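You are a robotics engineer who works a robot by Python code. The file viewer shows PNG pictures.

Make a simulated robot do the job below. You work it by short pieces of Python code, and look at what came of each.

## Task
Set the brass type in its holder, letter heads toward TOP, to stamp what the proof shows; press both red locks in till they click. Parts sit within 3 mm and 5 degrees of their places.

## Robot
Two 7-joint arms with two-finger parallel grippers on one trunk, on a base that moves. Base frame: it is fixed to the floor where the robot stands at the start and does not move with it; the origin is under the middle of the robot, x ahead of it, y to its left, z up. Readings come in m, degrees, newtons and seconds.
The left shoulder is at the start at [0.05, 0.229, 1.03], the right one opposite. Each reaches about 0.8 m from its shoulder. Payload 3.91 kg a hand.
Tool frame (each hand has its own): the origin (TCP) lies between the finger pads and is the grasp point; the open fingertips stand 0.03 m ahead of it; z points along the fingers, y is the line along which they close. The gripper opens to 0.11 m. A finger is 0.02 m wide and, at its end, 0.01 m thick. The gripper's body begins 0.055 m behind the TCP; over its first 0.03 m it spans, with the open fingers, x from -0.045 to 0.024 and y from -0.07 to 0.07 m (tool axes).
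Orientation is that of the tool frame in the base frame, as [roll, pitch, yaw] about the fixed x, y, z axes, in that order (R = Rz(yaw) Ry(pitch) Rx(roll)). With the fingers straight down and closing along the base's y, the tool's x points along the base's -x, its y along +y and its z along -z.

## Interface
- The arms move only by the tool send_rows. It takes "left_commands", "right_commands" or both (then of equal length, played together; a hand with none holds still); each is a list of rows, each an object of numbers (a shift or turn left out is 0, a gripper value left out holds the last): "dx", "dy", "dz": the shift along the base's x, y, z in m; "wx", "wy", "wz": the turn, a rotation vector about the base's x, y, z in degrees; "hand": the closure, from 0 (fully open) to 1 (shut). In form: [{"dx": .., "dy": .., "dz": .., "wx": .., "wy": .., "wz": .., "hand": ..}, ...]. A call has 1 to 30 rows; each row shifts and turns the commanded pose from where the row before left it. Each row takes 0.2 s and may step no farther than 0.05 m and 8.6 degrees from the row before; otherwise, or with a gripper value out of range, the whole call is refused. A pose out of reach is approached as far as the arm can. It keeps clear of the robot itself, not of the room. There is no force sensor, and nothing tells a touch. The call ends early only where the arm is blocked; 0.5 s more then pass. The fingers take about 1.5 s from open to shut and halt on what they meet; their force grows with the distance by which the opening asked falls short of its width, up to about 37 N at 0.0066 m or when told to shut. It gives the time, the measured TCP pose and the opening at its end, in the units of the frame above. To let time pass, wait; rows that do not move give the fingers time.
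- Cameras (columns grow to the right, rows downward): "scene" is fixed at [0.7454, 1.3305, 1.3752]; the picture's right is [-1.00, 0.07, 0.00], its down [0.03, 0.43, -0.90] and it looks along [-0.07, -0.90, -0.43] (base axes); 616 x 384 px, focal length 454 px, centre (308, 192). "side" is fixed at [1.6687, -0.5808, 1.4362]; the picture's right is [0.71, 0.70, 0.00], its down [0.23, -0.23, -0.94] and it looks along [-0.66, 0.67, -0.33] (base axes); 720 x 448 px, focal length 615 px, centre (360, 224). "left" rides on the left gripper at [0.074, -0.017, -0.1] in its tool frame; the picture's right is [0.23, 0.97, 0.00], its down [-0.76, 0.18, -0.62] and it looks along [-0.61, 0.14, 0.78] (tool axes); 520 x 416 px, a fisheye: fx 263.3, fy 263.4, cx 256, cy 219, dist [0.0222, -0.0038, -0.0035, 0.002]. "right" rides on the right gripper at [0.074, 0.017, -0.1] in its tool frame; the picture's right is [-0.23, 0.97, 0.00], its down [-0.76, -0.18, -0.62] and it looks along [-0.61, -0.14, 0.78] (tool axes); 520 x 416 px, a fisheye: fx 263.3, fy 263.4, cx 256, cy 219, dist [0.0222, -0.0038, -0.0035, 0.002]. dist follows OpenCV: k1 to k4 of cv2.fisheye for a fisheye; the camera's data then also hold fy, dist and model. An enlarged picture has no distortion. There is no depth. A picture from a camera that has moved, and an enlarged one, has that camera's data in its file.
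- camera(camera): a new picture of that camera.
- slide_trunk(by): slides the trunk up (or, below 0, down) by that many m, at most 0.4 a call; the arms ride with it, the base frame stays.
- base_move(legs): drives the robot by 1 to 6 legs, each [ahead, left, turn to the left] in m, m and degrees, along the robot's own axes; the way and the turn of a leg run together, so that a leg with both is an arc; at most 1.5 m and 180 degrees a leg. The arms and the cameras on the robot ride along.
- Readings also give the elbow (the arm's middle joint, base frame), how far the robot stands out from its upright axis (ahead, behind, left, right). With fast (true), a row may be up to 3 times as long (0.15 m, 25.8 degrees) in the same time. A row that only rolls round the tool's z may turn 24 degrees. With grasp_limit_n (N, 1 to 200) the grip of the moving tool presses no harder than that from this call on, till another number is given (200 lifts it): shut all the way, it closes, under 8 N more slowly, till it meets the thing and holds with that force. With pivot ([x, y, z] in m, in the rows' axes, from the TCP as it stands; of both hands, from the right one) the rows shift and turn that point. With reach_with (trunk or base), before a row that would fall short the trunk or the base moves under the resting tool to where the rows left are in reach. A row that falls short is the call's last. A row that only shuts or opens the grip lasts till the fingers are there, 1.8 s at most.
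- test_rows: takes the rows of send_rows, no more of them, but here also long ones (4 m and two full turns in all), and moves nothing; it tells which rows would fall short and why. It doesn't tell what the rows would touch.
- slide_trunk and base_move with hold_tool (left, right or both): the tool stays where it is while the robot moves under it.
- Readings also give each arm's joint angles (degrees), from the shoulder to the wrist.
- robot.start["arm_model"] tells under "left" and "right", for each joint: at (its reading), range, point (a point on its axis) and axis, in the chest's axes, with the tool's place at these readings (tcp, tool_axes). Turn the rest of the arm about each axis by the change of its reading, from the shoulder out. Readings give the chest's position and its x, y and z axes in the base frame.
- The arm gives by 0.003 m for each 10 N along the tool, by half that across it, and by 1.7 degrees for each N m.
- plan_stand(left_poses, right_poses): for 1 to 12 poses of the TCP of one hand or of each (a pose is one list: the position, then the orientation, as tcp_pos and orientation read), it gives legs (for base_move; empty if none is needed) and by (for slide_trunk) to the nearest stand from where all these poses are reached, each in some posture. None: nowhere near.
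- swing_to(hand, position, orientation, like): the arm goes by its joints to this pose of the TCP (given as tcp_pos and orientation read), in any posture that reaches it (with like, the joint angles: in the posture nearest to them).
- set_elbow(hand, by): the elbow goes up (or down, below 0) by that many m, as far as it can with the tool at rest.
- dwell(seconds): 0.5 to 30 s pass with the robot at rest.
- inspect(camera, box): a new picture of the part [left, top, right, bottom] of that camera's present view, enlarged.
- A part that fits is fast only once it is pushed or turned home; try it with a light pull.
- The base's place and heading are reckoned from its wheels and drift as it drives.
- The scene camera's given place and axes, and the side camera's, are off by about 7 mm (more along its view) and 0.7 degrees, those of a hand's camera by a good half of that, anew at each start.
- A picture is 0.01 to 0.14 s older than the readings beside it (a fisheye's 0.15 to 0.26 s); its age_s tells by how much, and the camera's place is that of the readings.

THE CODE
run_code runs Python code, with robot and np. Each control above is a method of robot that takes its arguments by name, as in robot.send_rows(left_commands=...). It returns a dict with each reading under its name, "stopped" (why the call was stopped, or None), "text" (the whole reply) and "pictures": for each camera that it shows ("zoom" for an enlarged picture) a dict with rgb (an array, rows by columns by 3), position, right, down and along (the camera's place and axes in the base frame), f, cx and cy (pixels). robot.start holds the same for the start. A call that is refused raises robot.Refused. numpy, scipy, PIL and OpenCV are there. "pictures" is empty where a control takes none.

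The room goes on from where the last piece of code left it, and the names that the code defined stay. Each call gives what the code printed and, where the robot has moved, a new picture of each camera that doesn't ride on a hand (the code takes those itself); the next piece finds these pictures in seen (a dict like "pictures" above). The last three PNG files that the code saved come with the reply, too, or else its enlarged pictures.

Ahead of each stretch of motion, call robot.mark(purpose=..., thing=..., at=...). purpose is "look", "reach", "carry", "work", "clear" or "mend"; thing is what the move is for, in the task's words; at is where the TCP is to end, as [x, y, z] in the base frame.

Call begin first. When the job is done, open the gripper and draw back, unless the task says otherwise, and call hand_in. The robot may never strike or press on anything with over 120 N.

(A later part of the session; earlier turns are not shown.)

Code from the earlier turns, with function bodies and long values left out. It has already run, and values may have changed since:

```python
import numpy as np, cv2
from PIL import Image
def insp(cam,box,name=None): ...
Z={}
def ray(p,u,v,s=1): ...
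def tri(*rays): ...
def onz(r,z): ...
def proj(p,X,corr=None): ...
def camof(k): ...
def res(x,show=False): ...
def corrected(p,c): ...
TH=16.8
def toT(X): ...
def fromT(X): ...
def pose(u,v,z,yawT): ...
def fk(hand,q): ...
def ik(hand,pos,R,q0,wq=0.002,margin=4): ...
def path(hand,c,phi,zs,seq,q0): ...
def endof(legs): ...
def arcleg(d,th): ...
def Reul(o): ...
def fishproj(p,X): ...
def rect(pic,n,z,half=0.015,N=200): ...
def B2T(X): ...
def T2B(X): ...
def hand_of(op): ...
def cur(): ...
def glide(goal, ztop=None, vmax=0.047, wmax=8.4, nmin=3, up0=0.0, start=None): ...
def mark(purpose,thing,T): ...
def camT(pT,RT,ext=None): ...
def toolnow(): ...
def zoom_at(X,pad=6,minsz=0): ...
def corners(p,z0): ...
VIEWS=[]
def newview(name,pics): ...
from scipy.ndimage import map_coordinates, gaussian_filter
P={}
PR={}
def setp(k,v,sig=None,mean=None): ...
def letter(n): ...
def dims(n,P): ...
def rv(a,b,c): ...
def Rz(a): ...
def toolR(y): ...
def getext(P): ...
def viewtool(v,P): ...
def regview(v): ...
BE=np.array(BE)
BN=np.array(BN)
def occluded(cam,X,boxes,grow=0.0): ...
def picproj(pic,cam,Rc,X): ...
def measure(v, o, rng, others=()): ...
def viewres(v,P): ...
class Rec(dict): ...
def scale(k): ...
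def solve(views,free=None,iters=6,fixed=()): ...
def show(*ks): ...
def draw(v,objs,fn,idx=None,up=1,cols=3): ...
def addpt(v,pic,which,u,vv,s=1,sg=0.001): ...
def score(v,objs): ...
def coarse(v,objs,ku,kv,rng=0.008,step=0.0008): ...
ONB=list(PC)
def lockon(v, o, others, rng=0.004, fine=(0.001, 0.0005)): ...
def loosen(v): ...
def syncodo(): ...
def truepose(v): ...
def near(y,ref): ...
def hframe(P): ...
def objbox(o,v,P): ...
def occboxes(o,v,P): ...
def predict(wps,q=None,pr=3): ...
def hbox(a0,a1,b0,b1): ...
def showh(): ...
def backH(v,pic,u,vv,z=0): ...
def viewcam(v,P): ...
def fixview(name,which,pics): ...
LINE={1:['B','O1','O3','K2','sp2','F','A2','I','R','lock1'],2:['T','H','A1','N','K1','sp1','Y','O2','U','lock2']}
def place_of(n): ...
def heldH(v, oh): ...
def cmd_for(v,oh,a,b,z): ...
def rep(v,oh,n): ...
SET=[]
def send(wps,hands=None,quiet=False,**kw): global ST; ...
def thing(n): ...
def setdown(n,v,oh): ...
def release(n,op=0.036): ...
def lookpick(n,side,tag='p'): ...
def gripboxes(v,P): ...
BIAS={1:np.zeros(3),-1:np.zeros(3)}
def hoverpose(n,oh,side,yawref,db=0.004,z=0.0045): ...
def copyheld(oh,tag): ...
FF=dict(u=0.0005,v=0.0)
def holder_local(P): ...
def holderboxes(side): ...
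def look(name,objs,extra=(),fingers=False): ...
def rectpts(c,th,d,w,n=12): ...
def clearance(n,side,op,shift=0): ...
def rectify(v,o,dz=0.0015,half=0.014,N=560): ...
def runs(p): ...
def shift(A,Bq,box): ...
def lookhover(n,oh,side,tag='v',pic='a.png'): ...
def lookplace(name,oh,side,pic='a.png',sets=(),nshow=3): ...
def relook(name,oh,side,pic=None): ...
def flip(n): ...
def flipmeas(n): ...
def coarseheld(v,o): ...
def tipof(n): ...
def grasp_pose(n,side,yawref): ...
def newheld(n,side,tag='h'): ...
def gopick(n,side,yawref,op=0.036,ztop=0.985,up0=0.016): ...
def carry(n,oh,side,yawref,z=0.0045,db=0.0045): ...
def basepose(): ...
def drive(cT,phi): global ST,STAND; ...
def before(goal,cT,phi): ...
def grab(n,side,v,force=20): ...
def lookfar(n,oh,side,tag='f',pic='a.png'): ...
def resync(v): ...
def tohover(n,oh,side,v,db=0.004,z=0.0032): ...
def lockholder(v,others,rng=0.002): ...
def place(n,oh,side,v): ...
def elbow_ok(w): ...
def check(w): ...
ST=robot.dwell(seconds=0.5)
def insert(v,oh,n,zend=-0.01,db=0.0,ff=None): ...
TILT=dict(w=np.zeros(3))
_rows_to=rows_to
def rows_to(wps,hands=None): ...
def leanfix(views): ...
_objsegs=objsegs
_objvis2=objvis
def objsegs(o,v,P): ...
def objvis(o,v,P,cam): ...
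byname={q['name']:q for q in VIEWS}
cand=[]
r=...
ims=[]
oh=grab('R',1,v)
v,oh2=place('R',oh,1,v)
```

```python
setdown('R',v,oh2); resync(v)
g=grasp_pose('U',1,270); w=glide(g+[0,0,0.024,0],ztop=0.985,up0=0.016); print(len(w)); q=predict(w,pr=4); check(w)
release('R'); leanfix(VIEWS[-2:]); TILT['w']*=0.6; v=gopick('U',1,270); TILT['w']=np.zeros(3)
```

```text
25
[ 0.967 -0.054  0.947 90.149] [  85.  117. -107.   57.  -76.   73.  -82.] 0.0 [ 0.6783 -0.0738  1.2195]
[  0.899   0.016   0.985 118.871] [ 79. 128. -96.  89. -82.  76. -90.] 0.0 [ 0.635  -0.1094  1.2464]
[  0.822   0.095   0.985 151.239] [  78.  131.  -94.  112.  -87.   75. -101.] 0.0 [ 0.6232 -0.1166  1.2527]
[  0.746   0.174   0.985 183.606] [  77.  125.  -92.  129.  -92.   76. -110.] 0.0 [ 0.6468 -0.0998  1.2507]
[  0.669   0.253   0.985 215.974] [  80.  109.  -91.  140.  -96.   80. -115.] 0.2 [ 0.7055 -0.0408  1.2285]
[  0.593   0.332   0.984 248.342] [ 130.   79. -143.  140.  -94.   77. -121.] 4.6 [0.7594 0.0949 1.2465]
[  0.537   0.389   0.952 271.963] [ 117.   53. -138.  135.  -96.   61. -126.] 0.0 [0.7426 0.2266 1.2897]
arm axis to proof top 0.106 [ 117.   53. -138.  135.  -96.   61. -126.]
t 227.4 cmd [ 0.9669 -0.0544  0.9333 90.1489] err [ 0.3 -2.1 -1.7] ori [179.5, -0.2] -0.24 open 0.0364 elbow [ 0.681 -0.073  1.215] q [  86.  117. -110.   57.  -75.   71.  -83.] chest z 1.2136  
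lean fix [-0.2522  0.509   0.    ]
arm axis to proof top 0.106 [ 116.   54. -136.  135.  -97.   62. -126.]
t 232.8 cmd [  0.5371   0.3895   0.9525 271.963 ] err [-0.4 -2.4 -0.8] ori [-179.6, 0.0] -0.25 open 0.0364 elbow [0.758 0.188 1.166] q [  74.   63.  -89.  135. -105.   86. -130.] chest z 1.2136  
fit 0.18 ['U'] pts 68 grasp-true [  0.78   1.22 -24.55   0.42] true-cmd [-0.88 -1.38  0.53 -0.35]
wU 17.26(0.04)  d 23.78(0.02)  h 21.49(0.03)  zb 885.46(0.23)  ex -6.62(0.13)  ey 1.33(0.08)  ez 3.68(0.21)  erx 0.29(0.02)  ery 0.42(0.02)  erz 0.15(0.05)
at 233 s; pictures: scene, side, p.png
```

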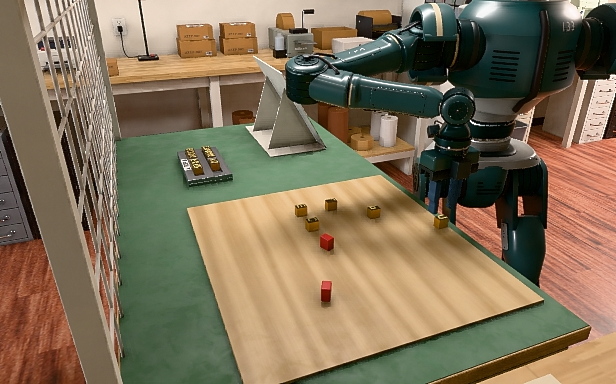

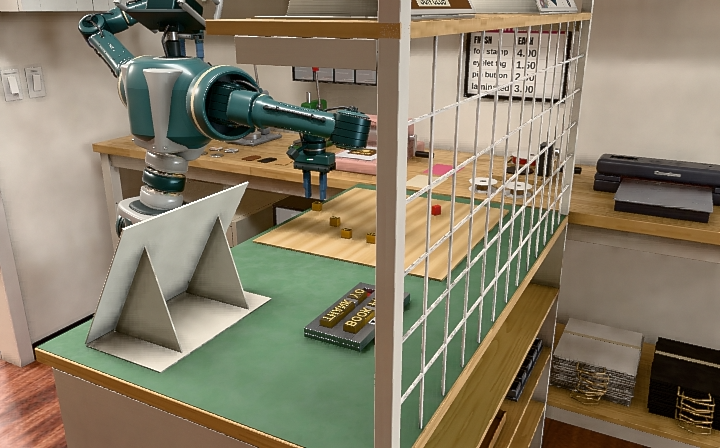

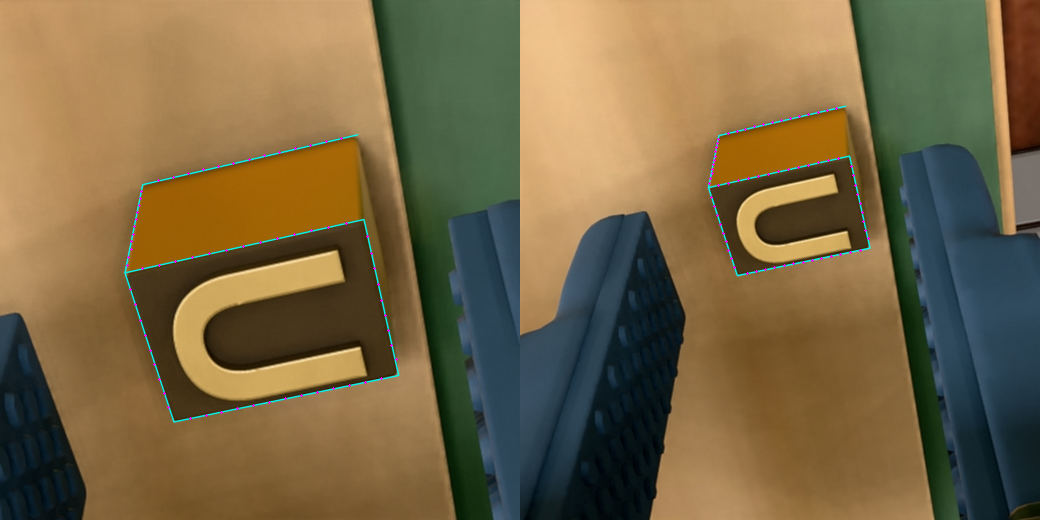

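```python
def carry(n,oh,side,yawref,z=0.0045,db=0.0045,bow=0.0):
    goal=hoverpose(n,oh,side,yawref,db=db,z=z); a=cur(); w=glide(goal,ztop=0.988,up0=0.012,vmax=0.044 if bow else 0.047)
    d=goal[:2]-a[:2]; L=np.linalg.norm(d); nrm=np.array([-d[1],d[0]])/L
    for x in w: x[:2]+=nrm*bow*np.sin(np.pi*np.clip((x[:2]-a[:2])@d/L**2,0,1))
    check(w); mark('carry',thing(n),goal-[0,db,z+0.01,0]); send(w+[w[-1]])
FF['v']=-0.0006; BIAS[1]=np.array([-0.0002,0,0.])
oh=grab('U',1,v); carry('U',oh,1,90,db=0.005,bow=0.05); v=lookhover('U',oh,1); v,oh2=place('U',oh,1,v)
print('room',(P['Hl2']-heldH(v,oh2)[0][1]-P['wU']/2)*1e3)
```

```text
arm axis to proof top 0.309 [  71.   63.  -91.  133. -109.   83. -131.]
t 234.8 cmd [  0.5371   0.3895   0.9285 272.0095] err [ 0.1 -0.3 -1.7] ori [-179.7, 0.0] 0.28 open 0.0235 elbow [0.759 0.188 1.161] q [  71.   63.  -91.  133. -109.   83. -131.] chest z 1.2136  
arm axis to proof top 0.094 [  82.  126. -105.   75.  -80.   71.  -74.]
t 240.4 cmd [ 0.9202 -0.0462  0.9465 90.331 ] err [ 0.5 -0.2 -1.9] ori [179.9, -0.1] 0.26 open 0.0235 elbow [ 0.642 -0.108  1.234] q [  82.  126. -105.   75.  -79.   70.  -75.] chest z 1.2138  
coarse [-1.05 -1.2 ] fit 0.19 {'U@h': 46, 'holder': 135}
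U off its place: across 1.26 along 3.12, bottom over the top 2.77 mm, turn 0.18, tilt [-0.24 -0.35]  true-cmd [ 0.95 -0.94 -2.62  0.28]
U@h.u -4.15(0.22)  U@h.v -0.08(0.10)  U@h.z 31.45(0.41)  U@h.rx -0.10(0.17)  U@h.ry 0.07(0.13)  U@h.rz 0.10(0.17)
t 241.0 cmd [ 0.9193 -0.0472  0.9461 90.1497] err [-0.7  0.1 -1. ] ori [179.9, 0.0] 0.44 open 0.0235 elbow [ 0.641 -0.11   1.233] q [  82.  126. -105.   75.  -79.   70.  -75.] chest z 1.2138  
fit 0.24 U off its place: across -0.41 along 2.92, bottom over the top 2.68 mm, turn 0.30, tilt [-0.26 -0.26]  true-cmd [ 0.19 -0.15 -2.35  0.58]
t 242.7 cmd [ 0.9198 -0.0507  0.9334 89.8451] err [ 0.3 -0.1 -2.4] ori [179.9, -0.2] 0.25 open 0.0235 elbow [ 0.645 -0.106  1.228] q [  84.  126. -108.   74.  -80.   69.  -75.] chest z 1.2135  
fit 0.16 U off its place: across 0.11 along -0.58, bottom over the top -10.27 mm, turn -0.17, tilt [-0.28 -0.28]  true-cmd [ 0.26 -0.24 -2.68  0.36]
U@h2.u -4.12(0.16)  U@h2.v -0.09(0.08)  U@h2.z 31.37(0.34)  U@h2.rx -0.16(0.17)  U@h2.ry -0.04(0.12)  U@h2.rz 0.04(0.17)
room 18.205364534975427
at 243 s; pictures: scene, side, a.png, b.png
```

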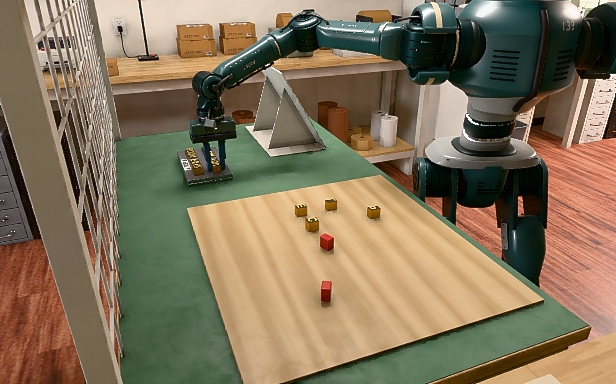

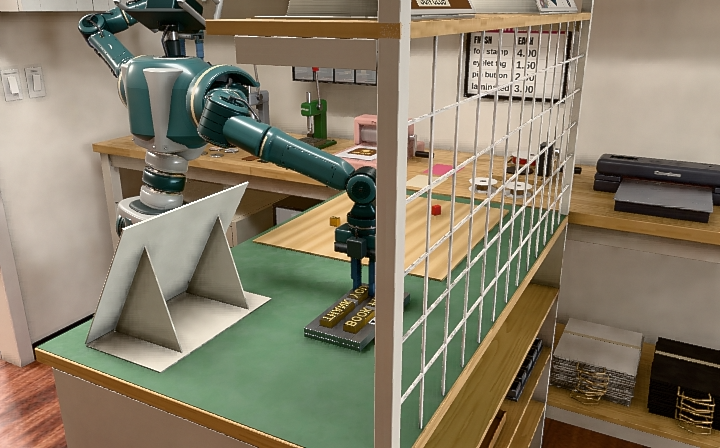

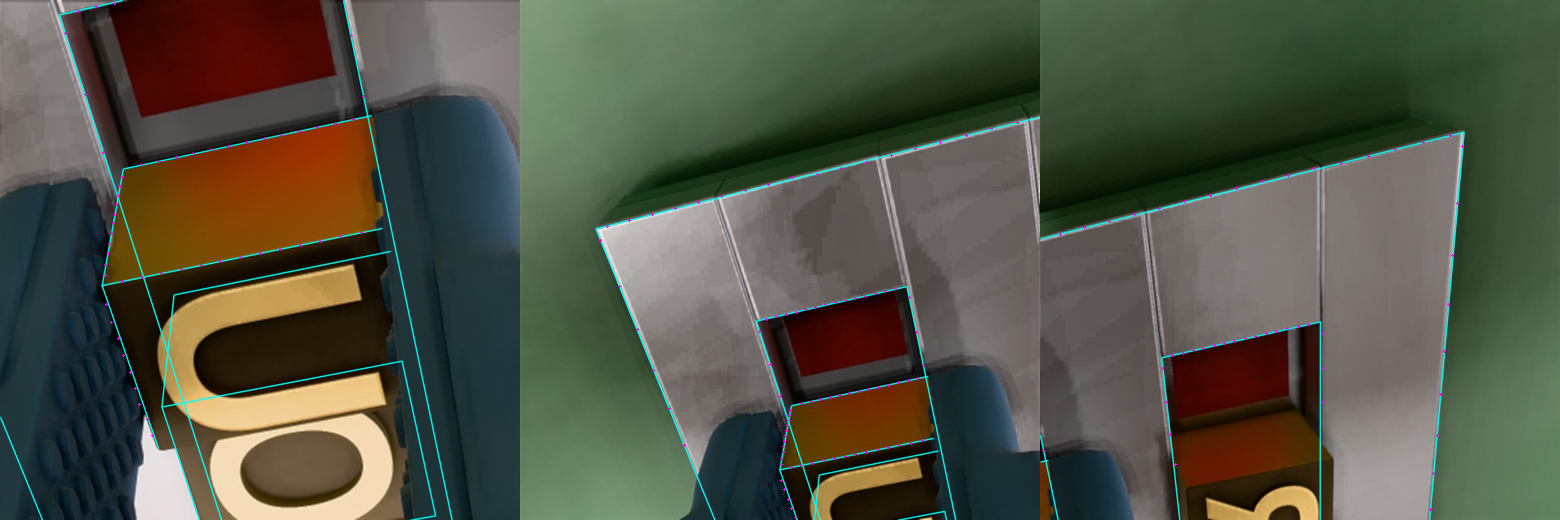

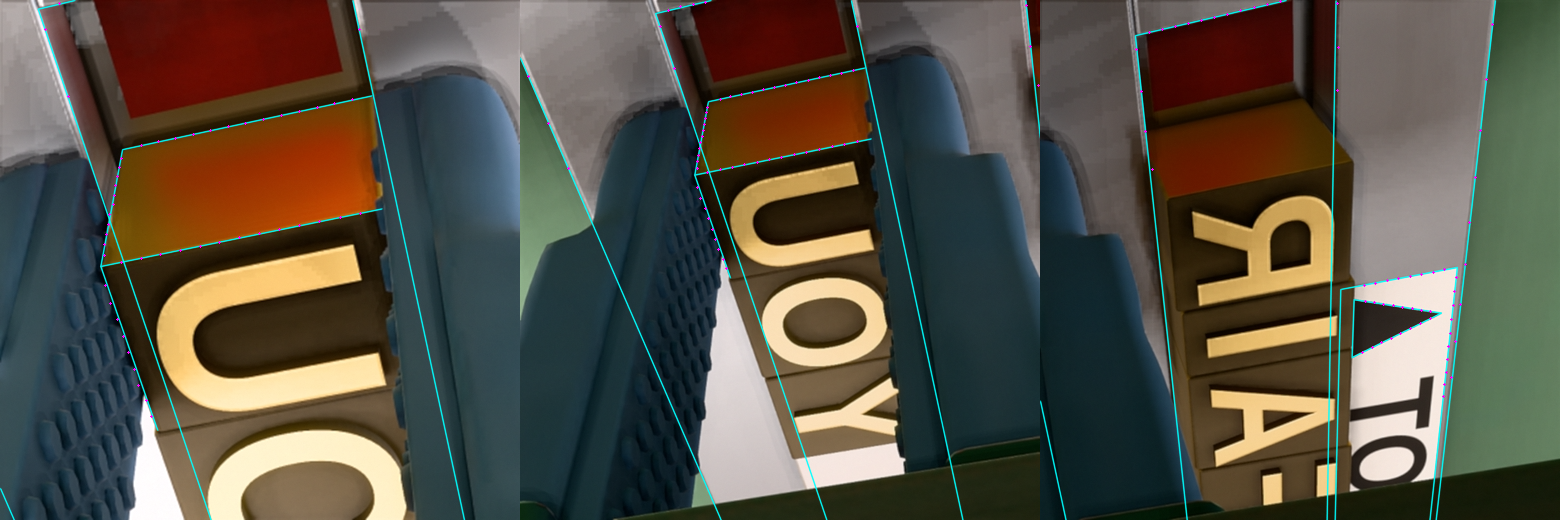

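```python
def tipof(n): return {'sp':0.0125,'lock':0.015}.get(letter(n),0.013)
_place_of=place_of
def place_of(n):
    p=_place_of(n)
    if 'lock' in n: p[1]=P['Hl%d'%(1 if n in LINE[1] else 2)]-0.009
    return p
_coarseheld=coarseheld
def coarseheld(v,o):
    if 'lock' not in o: return _coarseheld(v,o)
    cam,Rc=viewcam(v,P); pic=v['pics'][0]; g=gaussian_filter(pic['rgb'].astype('f4'),(1.5,1.5,0)); g=np.dstack([g[...,0]-g[...,1],g.mean(2)*0.3])
    gy,gx=np.gradient(g,axis=(0,1)); u0,z0=PR[o+'.u'][0],PR[o+'.z'][0]; best=(-1e9,)
    for a in('v','rx','ry','rz'): P[o+'.'+a]=0.
    ids=[i for i in range(12) if (BE[i,:,1].min()>0 and BE[i,:,2].max()<0) or (BE[i,:,1].max()<0 and BE[i,:,2].min()>0)]
    for du in np.arange(-0.003,0.00301,0.00015):
        for dz in np.arange(-0.002,0.00201,0.0004):
            P[o+'.u']=u0+du;P[o+'.z']=z0+dz; S=objsegs(o,v,P)[ids]; t=np.linspace(0.15,0.8,12); X=S[:,None,0]+(S[:,None,1]-S[:,None,0])*t[None,:,None]
            uv,_=picproj(pic,cam,Rc,X); i=np.clip(uv[...,1].astype(int),0,519); j=np.clip(uv[...,0].astype(int),0,519)
            s=np.sqrt(np.linalg.norm(gy[i,j],axis=-1)).mean(1).sum()-0.1*((du/0.001)**2+(dz/0.0007)**2)
            if s>best[0]: best=(s,u0+du,z0+dz)
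    P[o+'.u'],P[o+'.z']=best[1:]; return np.round([(best[1]-u0)*1e3,(best[2]-z0)*1e3],2)
setdown('U',v,oh2); resync(v); release('U'); flip('lock1'); flipmeas('lock1'); print(clearance('lock1',1,0.036)); v=gopick('lock1',1,20); show('dl','wlock','hl','rl')
```

```text
t 243.3 cmd [ 0.9201 -0.0509  0.9307 90.2072] err [ 0.5 -1.5  1.6] ori [179.9, -0.2] -0.12 open 0.0364 elbow [ 0.645 -0.106  1.228] q [  84.  126. -108.   74.  -80.   69.  -75.] chest z 1.2135  
[(np.float64(81.2), 'C'), (np.float64(37.6), 'C')]
arm axis to proof top 0.092 [ 74.  83. -85. 100. -94.  80.  65.]
t 246.3 cmd [ 0.7953  0.3803  0.9544 22.319 ] err [ 0.  -0.1  0.6] ori [180.0, 0.2] -0.03 open 0.0364 elbow [0.761 0.084 1.191] q [ 68.  83. -78. 100. -94.  81.  65.] chest z 1.2123  
fit 0.38 ['lock1', 'C'] pts 56 grasp-true [  0.34   0.   -26.37  -0.07] true-cmd [-0.32 -0.03  2.27  0.2 ]
wlock 15.89(0.04)  d 23.78(0.02)  h 21.49(0.03)  zb 885.33(0.23)  ex -6.61(0.13)  ey 1.31(0.08)  ez 3.70(0.21)  erx 0.28(0.02)  ery 0.43(0.02)  erz 0.15(0.05)
dl 23.93(0.06)  wlock 15.89(0.04)  hl 25.92(0.10)  rl 2.09(0.10)
at 246 s; pictures: scene, side, p.png
```

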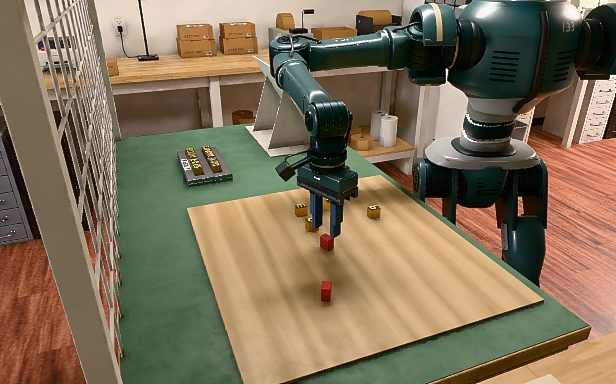

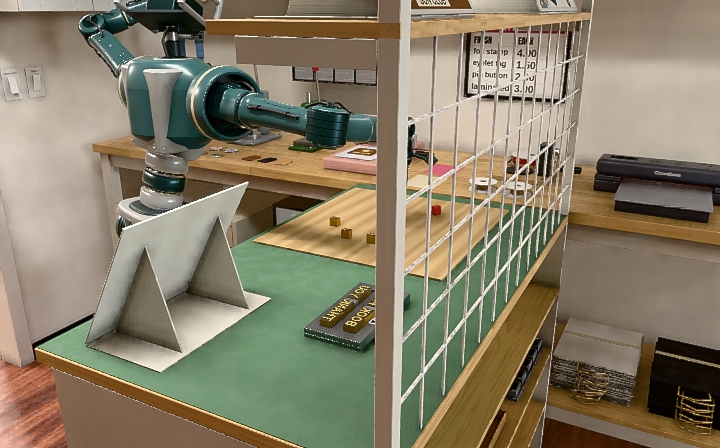

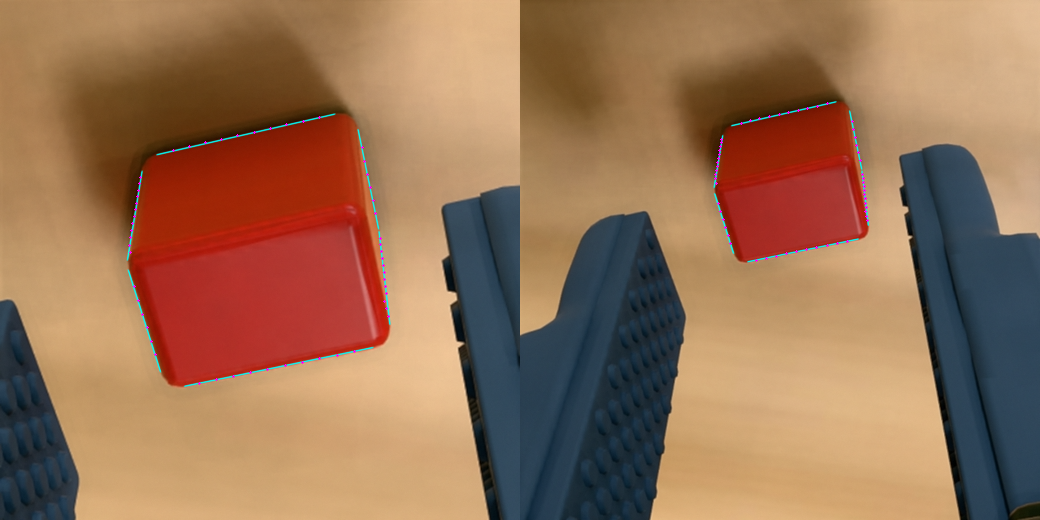

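```python
oh=grab('lock1',1,v,force=37); carry('lock1',oh,1,90,db=0.003,z=0.005); v=lookhover('lock1',oh,1)
lockon(v,'R@s',[oh,'holder']+SET,rng=0); draw(v,['holder',oh],'b.png',idx=[0],up=2)
```

```text
arm axis to proof top 0.232 [ 66.  82. -80.  99. -96.  77.  65.]
t 248.0 cmd [ 0.7954  0.3803  0.9303 22.4637] err [ 1.1 -0.9 -1.2] ori [-179.9, 0.2] -0.07 open 0.0229 elbow [0.761 0.089 1.187] q [ 65.  82. -79.  99. -95.  77.  64.] chest z 1.2123  
arm axis to proof top 0.116 [  80.  116. -105.   61.  -74.   72.  -79.]
t 251.3 cmd [ 0.9672 -0.0324  0.9489 90.3351] err [-0.6 -1.3 -2.3] ori [179.9, -0.1] -0.24 open 0.0229 elbow [ 0.681 -0.072  1.227] q [  81.  116. -105.   61.  -74.   72.  -79.] chest z 1.2121  
coarse [-0.45 -0.8 ] fit 0.37 {'lock1@h': 38, 'holder': 76}
lock1 off its place: across -0.50 along 2.12, bottom over the top 3.82 mm, turn -0.15, tilt [-0.02 -0.1 ]  true-cmd [-0.67 -0.5  -2.05 -0.14]
lock1@h.u -4.11(0.21)  lock1@h.v -0.01(0.09)  lock1@h.z 31.24(0.33)  lock1@h.rx -0.00(0.16)  lock1@h.ry 0.03(0.25)  lock1@h.rz 0.02(0.23)
at 251 s; pictures: scene, side, a.png, b.png
```

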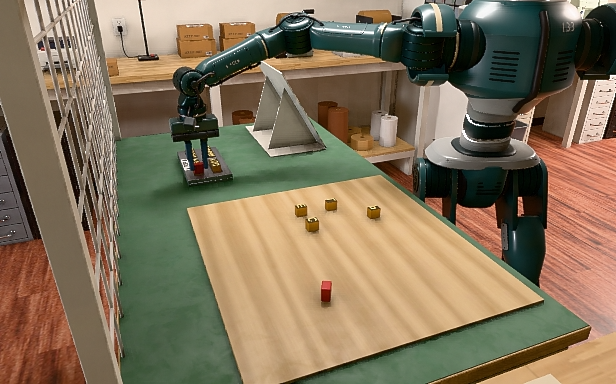

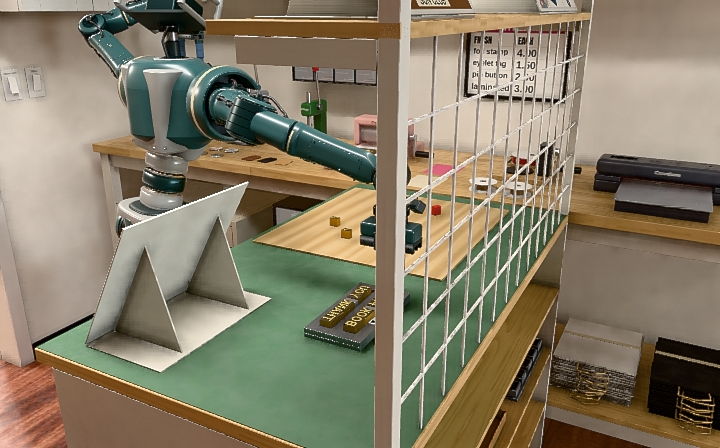

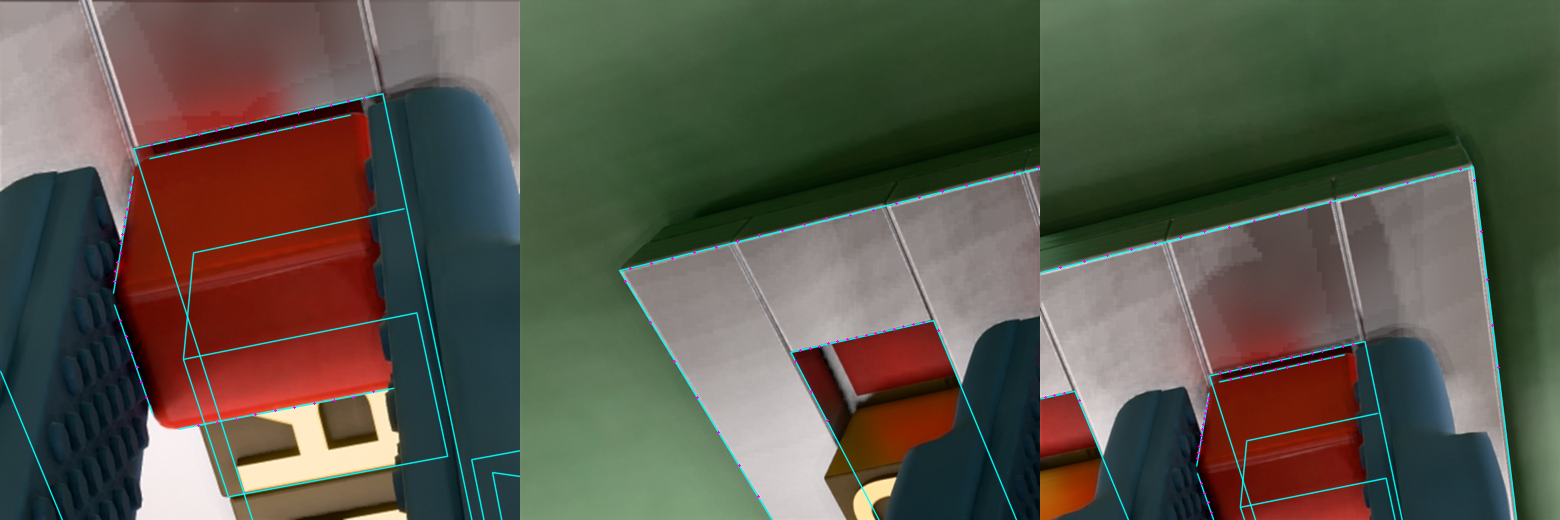

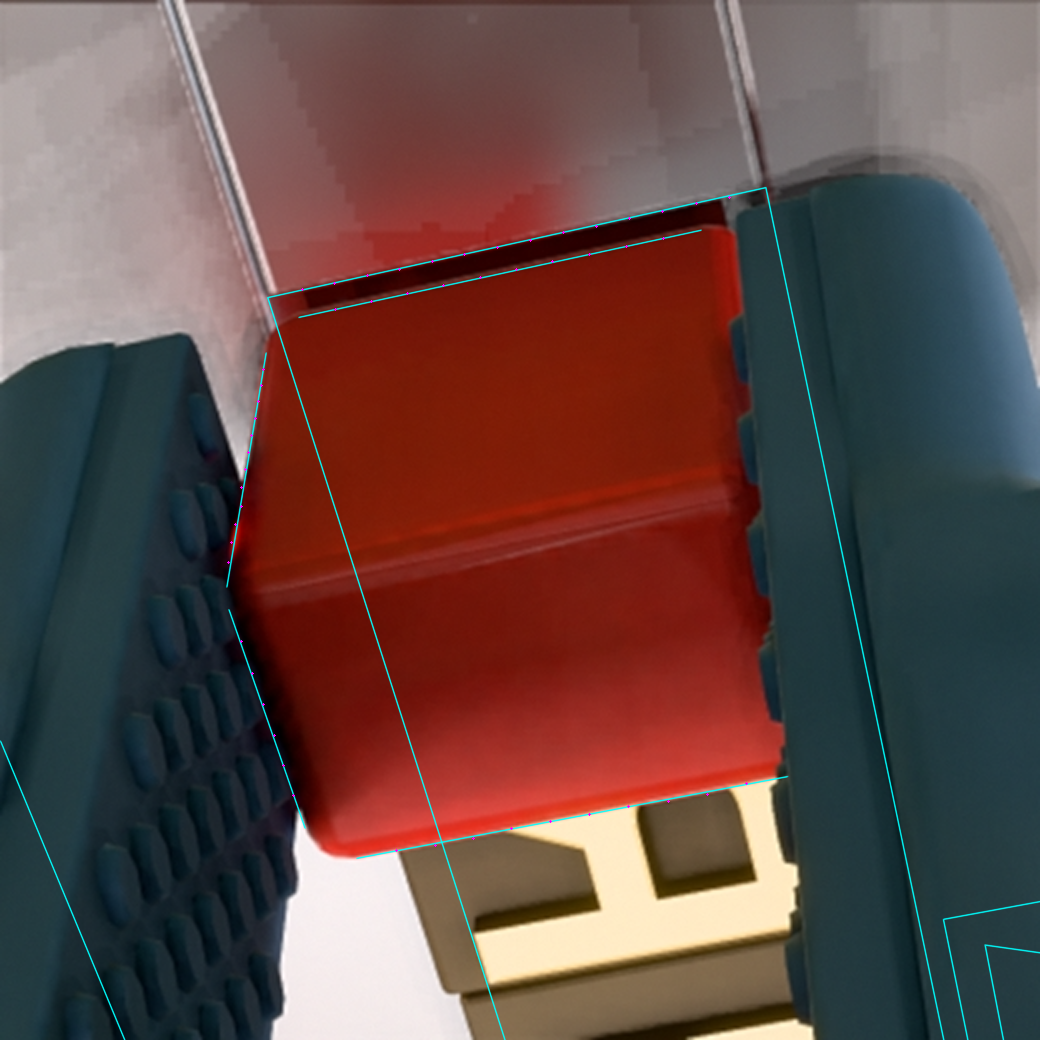

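```python
a,b=place_of('lock1'); w=cmd_for(v,oh,a+0.0001,b,0.002); send([w,w,w]); v=relook('lock1w',oh,1); now=heldH(v,oh)[0]
if abs(now[0]-a)<0.0008 and abs(now[1]-b)<0.0008:
    send([cmd_for(v,oh,a+0.0001,b+db,z) for db,z in((0,0.0008),(0,-0.0015),(0.0001,-0.004),(0.0003,-0.007),(0.0004,-0.0095),(0.0004,-0.01),(0.0004,-0.01),(0.0004,-0.01))])
    oh2=copyheld(oh,'h2'); v=lookplace('lock1x',oh2,1,pic='b.png')
```

```text
t 251.9 cmd [ 0.9679 -0.0345  0.947  90.4866] err [ 0.7 -0.5 -1.5] ori [179.9, -0.1] -0.39 open 0.0229 elbow [ 0.683 -0.067  1.227] q [  81.  116. -106.   60.  -74.   72.  -79.] chest z 1.2121  
fit 0.32 lock1 off its place: across 1.28 along 0.38, bottom over the top 3.51 mm, turn -0.07, tilt [-0.04 -0.05]  true-cmd [ 0.48 -0.08 -0.54 -0.2 ]
at 252 s; pictures: scene, side, 826_zoom.png, 827_zoom.png, 828_zoom.png
```

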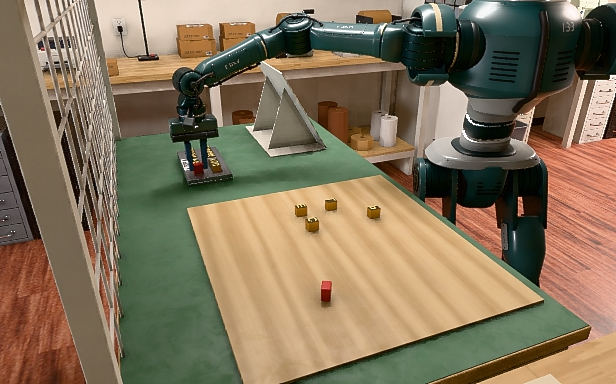

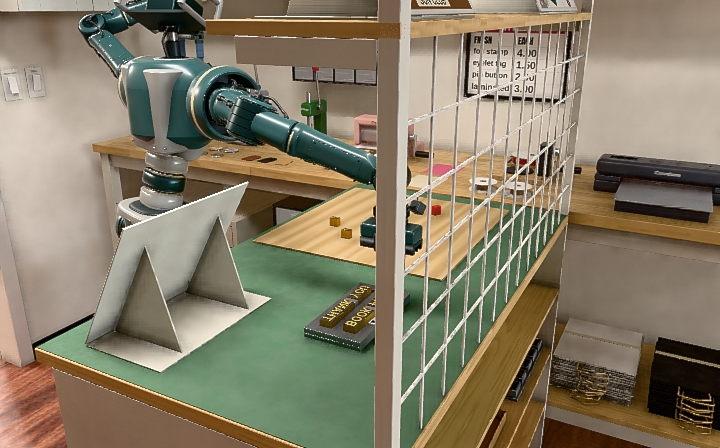

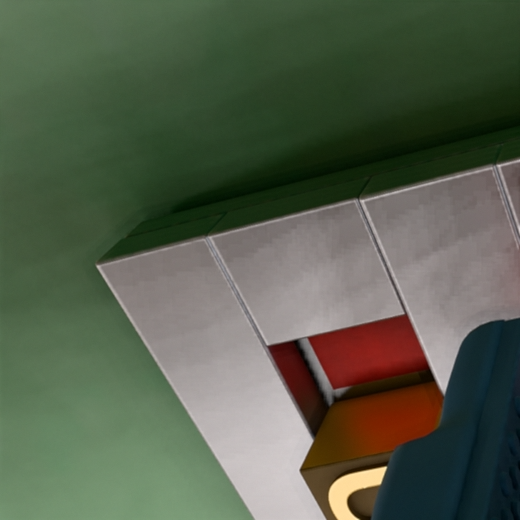

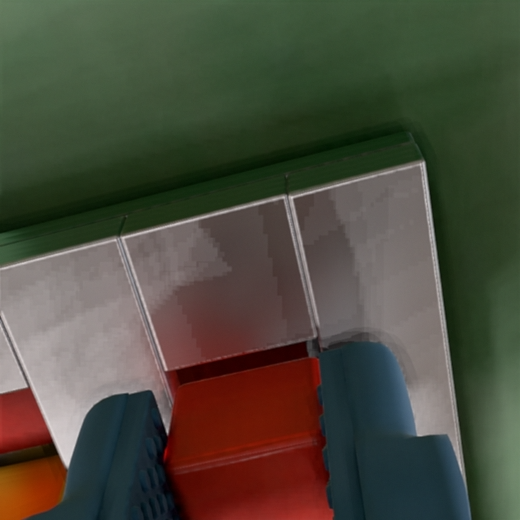

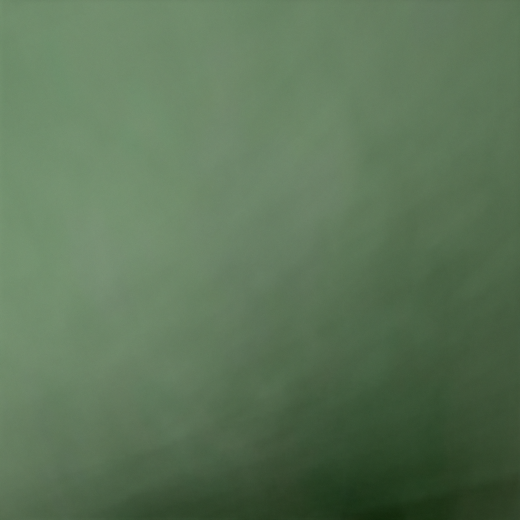

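```python
w=cmd_for(v,oh,a+0.0002,b,0.0018); send([w,w,w]); v=relook('lock1w2',oh,1); now=heldH(v,oh)[0]
def lockin(n,v,oh):
    a,b=place_of(n)
    send([cmd_for(v,oh,a,b+db,z) for db,z in((0,0.0009),(0,-0.0012),(0.0001,-0.004),(0.0003,-0.007),(0.0004,-0.0095),(0.0004,-0.01),(0.0004,-0.01),(0.0004,-0.01))])
    oh2=copyheld(oh,'h2'); return lookplace(n+'x',oh2,1,pic='b.png'),oh2
if abs(now[0]-a)<0.0008 and abs(now[1]-b)<0.0008:
    v0=v; v,oh2=lockin('lock1',v,oh)
else: draw(v,['holder',oh],'b.png',idx=[0,3,4])
```

```text
t 252.6 cmd [ 0.9668 -0.0349  0.9453 90.5534] err [ 0.3 -0.7 -0.8] ori [179.9, -0.1] -0.45 open 0.0229 elbow [ 0.685 -0.07   1.225] q [  81.  116. -106.   60.  -74.   71.  -79.] chest z 1.2121  
fit 0.42 lock1 off its place: across 0.29 along -0.21, bottom over the top 1.97 mm, turn -0.12, tilt [ 0.01 -0.06]  true-cmd [ 0.62 -0.29 -0.37 -0.32]
t 254.3 cmd [ 0.9665 -0.0343  0.9333 90.6709] err [0.4 0.1 0.2] ori [179.9, 0.0] -0.57 open 0.0229 elbow [ 0.683 -0.066  1.22 ] q [  82.  115. -108.   60.  -73.   70.  -80.] chest z 1.2121  
fit 0.31 lock1 off its place: across -0.19 along 0.19, bottom over the top -9.91 mm, turn -0.29, tilt [-0.08  0.03]  true-cmd [ 0.37 -0.5  -0.41 -0.61]
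lock1@h2.u -4.04(0.19)  lock1@h2.v -0.00(0.08)  lock1@h2.z 31.12(0.29)  lock1@h2.rx 0.00(0.18)  lock1@h2.ry 0.02(0.29)  lock1@h2.rz 0.02(0.24)
at 254 s; pictures: scene, side, b.png
```

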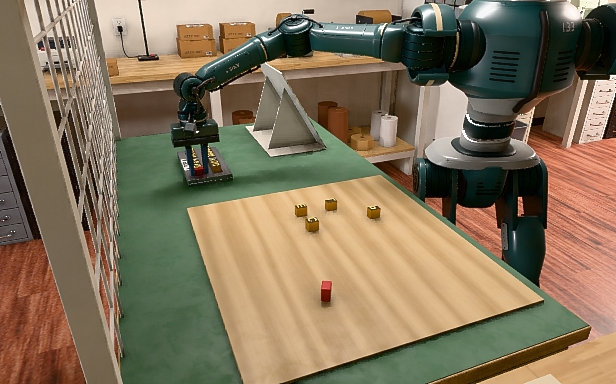

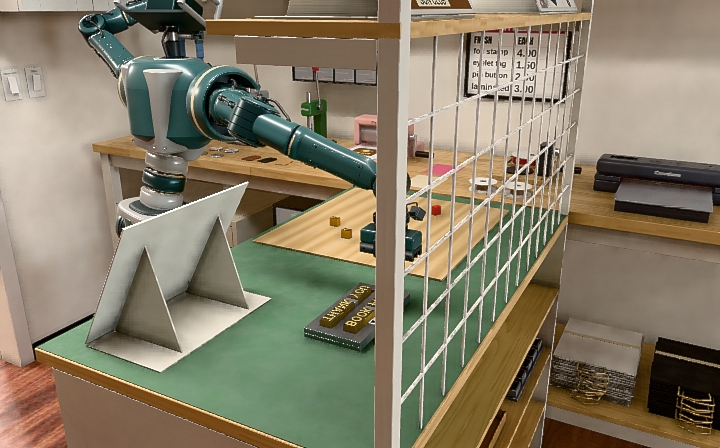

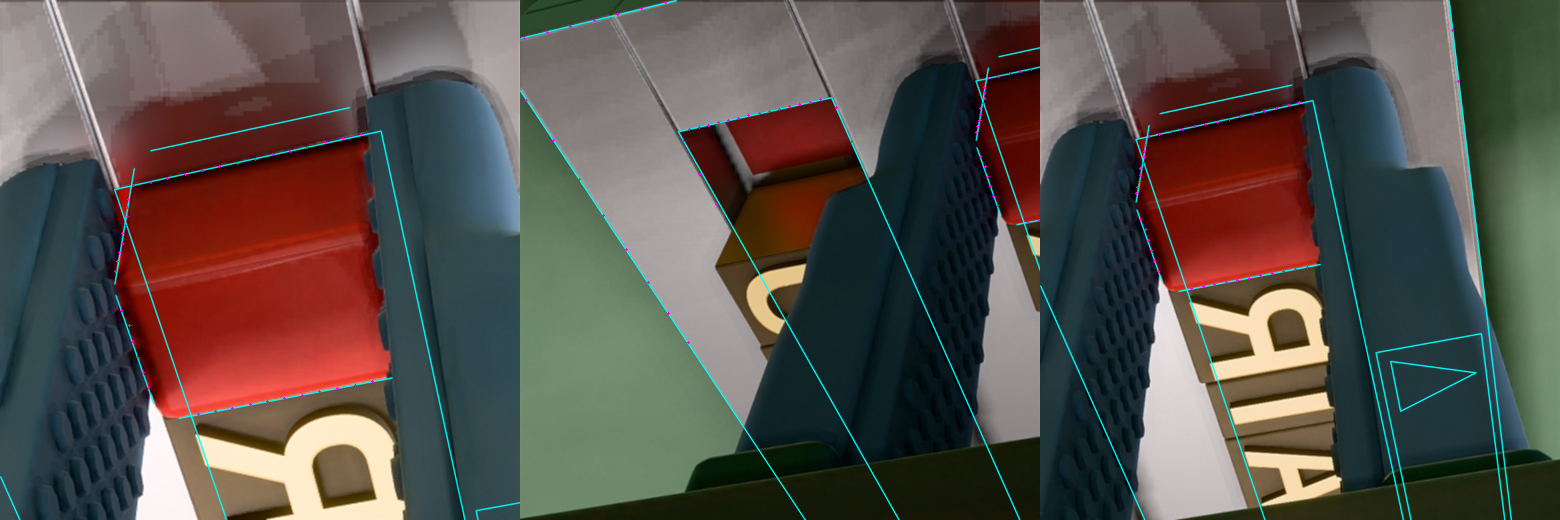

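```python
c0=cur(); mark('work','red lock',c0)
def sendraw(wps,hands=None,**kw):
    try: return send(wps,hands,**kw)
    except RuntimeError as e:
        if ST['stopped']: raise
        return ST
sendraw([c0+[0,0,-z,0] for z in(0.002,0.004,0.006,0.008,0.008,0.008,0.008)])
def looklock(name,oh,pic='b.png'):
    v=look(name,[oh],extra=holderboxes(1)); oth=[oh,'holder']+SET; v['cmd']['p']=T2B(c0[:3])
    for a_ in 'xyz': PR[name+'.'+a_]=(0,0.001)
    PR[oh+'.z']=(P[oh+'.z'],0.003); PR[oh+'.u']=(P[oh+'.u'],0.0002)
    lockon(v,oh,oth,rng=0,fine=(0.0012,0.0006,0.0004)); lockholder(v,oth,0.002)
    r=solve([v],free=lambda k:k.startswith((name+'.',oh+'.')),iters=8); print('fit',r[-1],end=' ')
    rep(v,oh,oh.split('@')[0]); show(*[oh+'.'+a for a in('u','v','z','rx','ry','rz')]); print('tool z',truepose(v)[2])
    draw(v,['holder',oh],pic,idx=range(3)); VIEWS.pop(); return v
oh3=copyheld(oh2,'h2b'); v1=looklock('lock1y',oh3)
```

```text
t 255.8 cmd [ 0.9665 -0.0343  0.9253 90.6709] err [0.4 0.1 8.2] ori [180.0, 0.1] -0.67 open 0.0229 elbow [ 0.686 -0.066  1.221] q [  82.  115. -109.   59.  -73.   70.  -80.] chest z 1.2129  
fit 0.25 lock1 off its place: across -0.21 along 0.13, bottom over the top -10.00 mm, turn -0.39, tilt [-0.11  0.1 ]  true-cmd [ 0.32 -0.53  7.47 -0.71]
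lock1@h2b.u -4.03(0.15)  lock1@h2b.v 0.01(0.07)  lock1@h2b.z 31.09(0.23)  lock1@h2b.rx 0.00(0.18)  lock1@h2b.ry -0.01(0.29)  lock1@h2b.rz 0.02(0.23)
tool z 0.9328125624939719
at 256 s; pictures: scene, side, b.png
```

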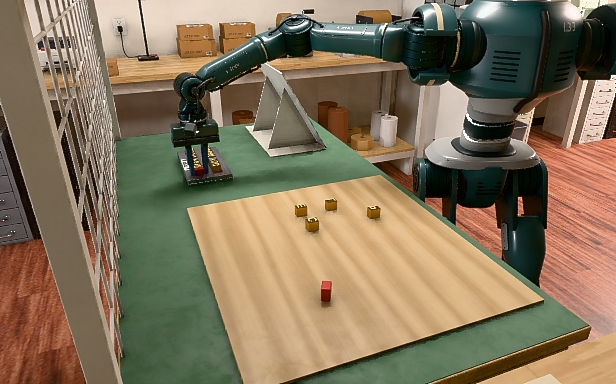

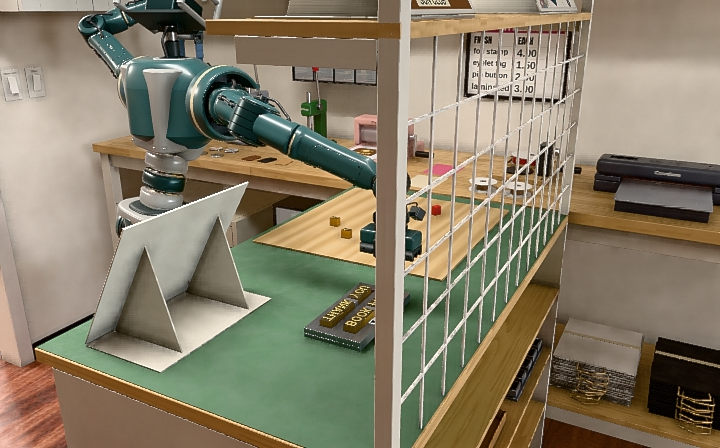

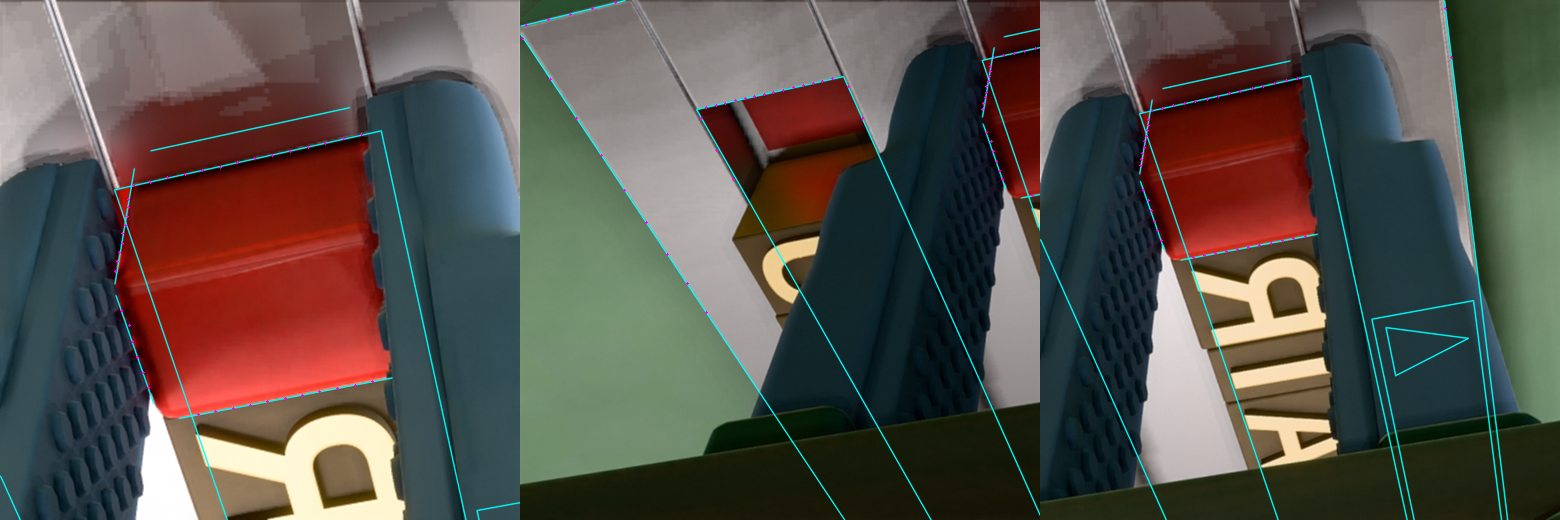

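```python
mark('work','red lock',c0+[0,0,0.0025,0])
sendraw([c0+[0,0,z,0] for z in(-0.004,0.0,0.0015,0.0025,0.0025,0.0025,0.0025)])
oh3=copyheld(oh2,'h2c'); v1=looklock('lock1z',oh3)
```

```text
t 257.3 cmd [ 0.9665 -0.0343  0.9358 90.6709] err [ 0.5  0.  -2.3] ori [-179.9, 0.0] -0.57 open 0.0229 elbow [ 0.684 -0.071  1.221] q [  81.  115. -108.   60.  -73.   70.  -80.] chest z 1.212  
fit 0.34 lock1 off its place: across -0.19 along 0.22, bottom over the top -9.92 mm, turn -0.31, tilt [ 0.13 -0.04]  true-cmd [ 0.46 -0.54 -2.97 -0.63]
lock1@h2c.u -4.00(0.15)  lock1@h2c.v 0.02(0.07)  lock1@h2c.z 31.06(0.23)  lock1@h2c.rx 0.09(0.18)  lock1@h2c.ry 0.07(0.29)  lock1@h2c.rz 0.02(0.24)
tool z 0.9328776541979851
at 257 s; pictures: scene, side, b.png
```

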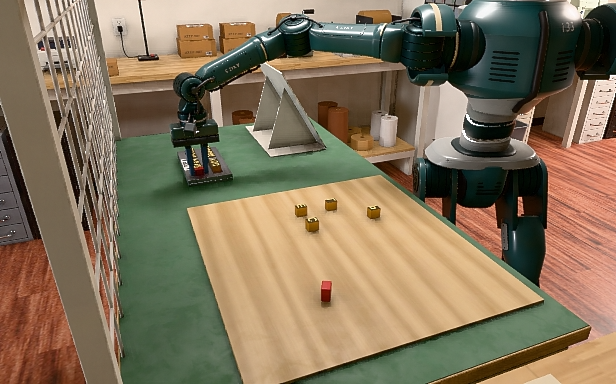

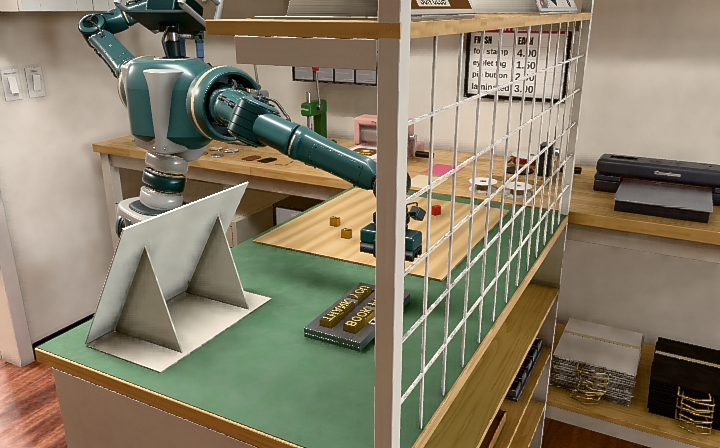

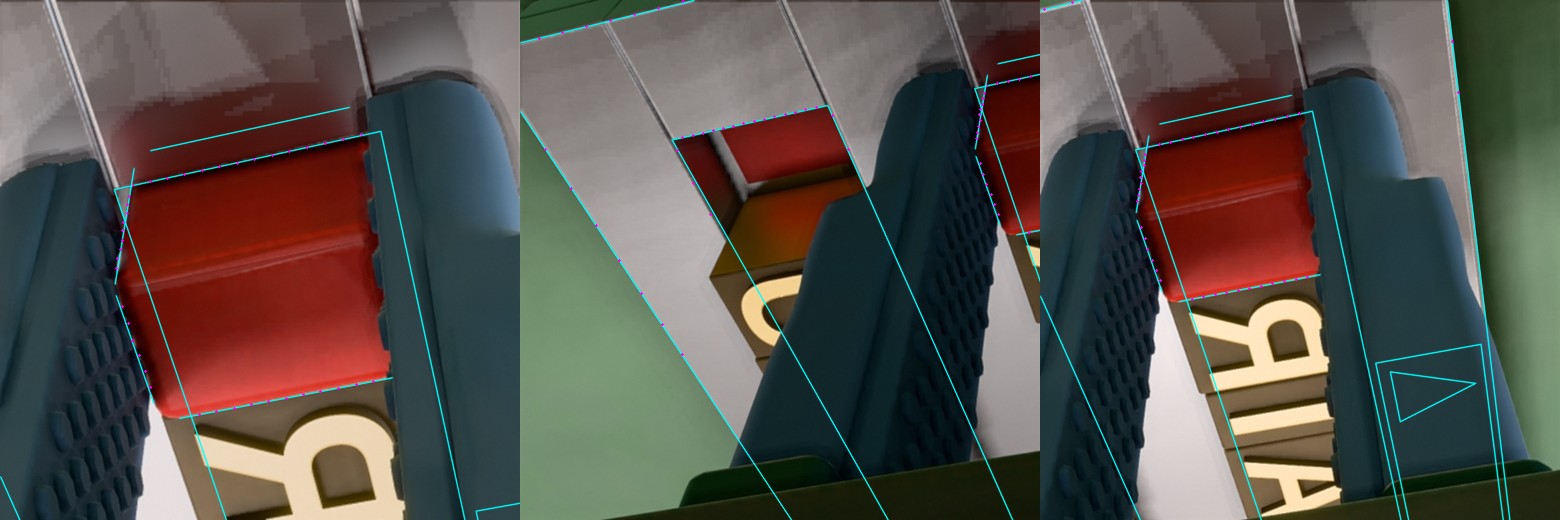

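```python
sendraw([c0+[0,0,z,0] for z in(0.0045,0.0045,0.0045,0.0045)])
oh3=copyheld(oh2,'h2d'); v1=looklock('lock1zz',oh3)
pz=insp('scene',[180,160,240,197]); Bq=cv2.cvtColor(pz['rgb'],cv2.COLOR_RGB2GRAY).astype('f4'); A=cv2.cvtColor(Z['h2']['rgb'],cv2.COLOR_RGB2GRAY).astype('f4')
print('holder shift px',shift(A,Bq,(70,205,170,290)),shift(A,Bq,(470,135,570,230))); Image.fromarray(np.hstack([Z['h2']['rgb'],pz['rgb']])).save('c.png')
```

```text
t 258.2 cmd [ 0.9665 -0.0343  0.9378 90.6709] err [ 0.8 -1.6 -1.1] ori [180.0, 0.0] -0.57 open 0.0229 elbow [ 0.686 -0.069  1.222] q [  81.  115. -108.   60.  -73.   70.  -80.] chest z 1.2113  
fit 0.27 lock1 off its place: across 0.14 along 0.06, bottom over the top -6.68 mm, turn -0.27, tilt [-0.05 -0.04]  true-cmd [ 0.7  -0.72 -1.74 -0.65]
lock1@h2d.u -4.01(0.15)  lock1@h2d.v 0.00(0.07)  lock1@h2d.z 31.05(0.23)  lock1@h2d.rx 0.03(0.16)  lock1@h2d.ry 0.00(0.28)  lock1@h2d.rz -0.03(0.24)
tool z 0.936107222343907
holder shift px [-0.2793  0.0129] [0.246  0.2235]
at 258 s; pictures: scene, side, b.png, c.png
```

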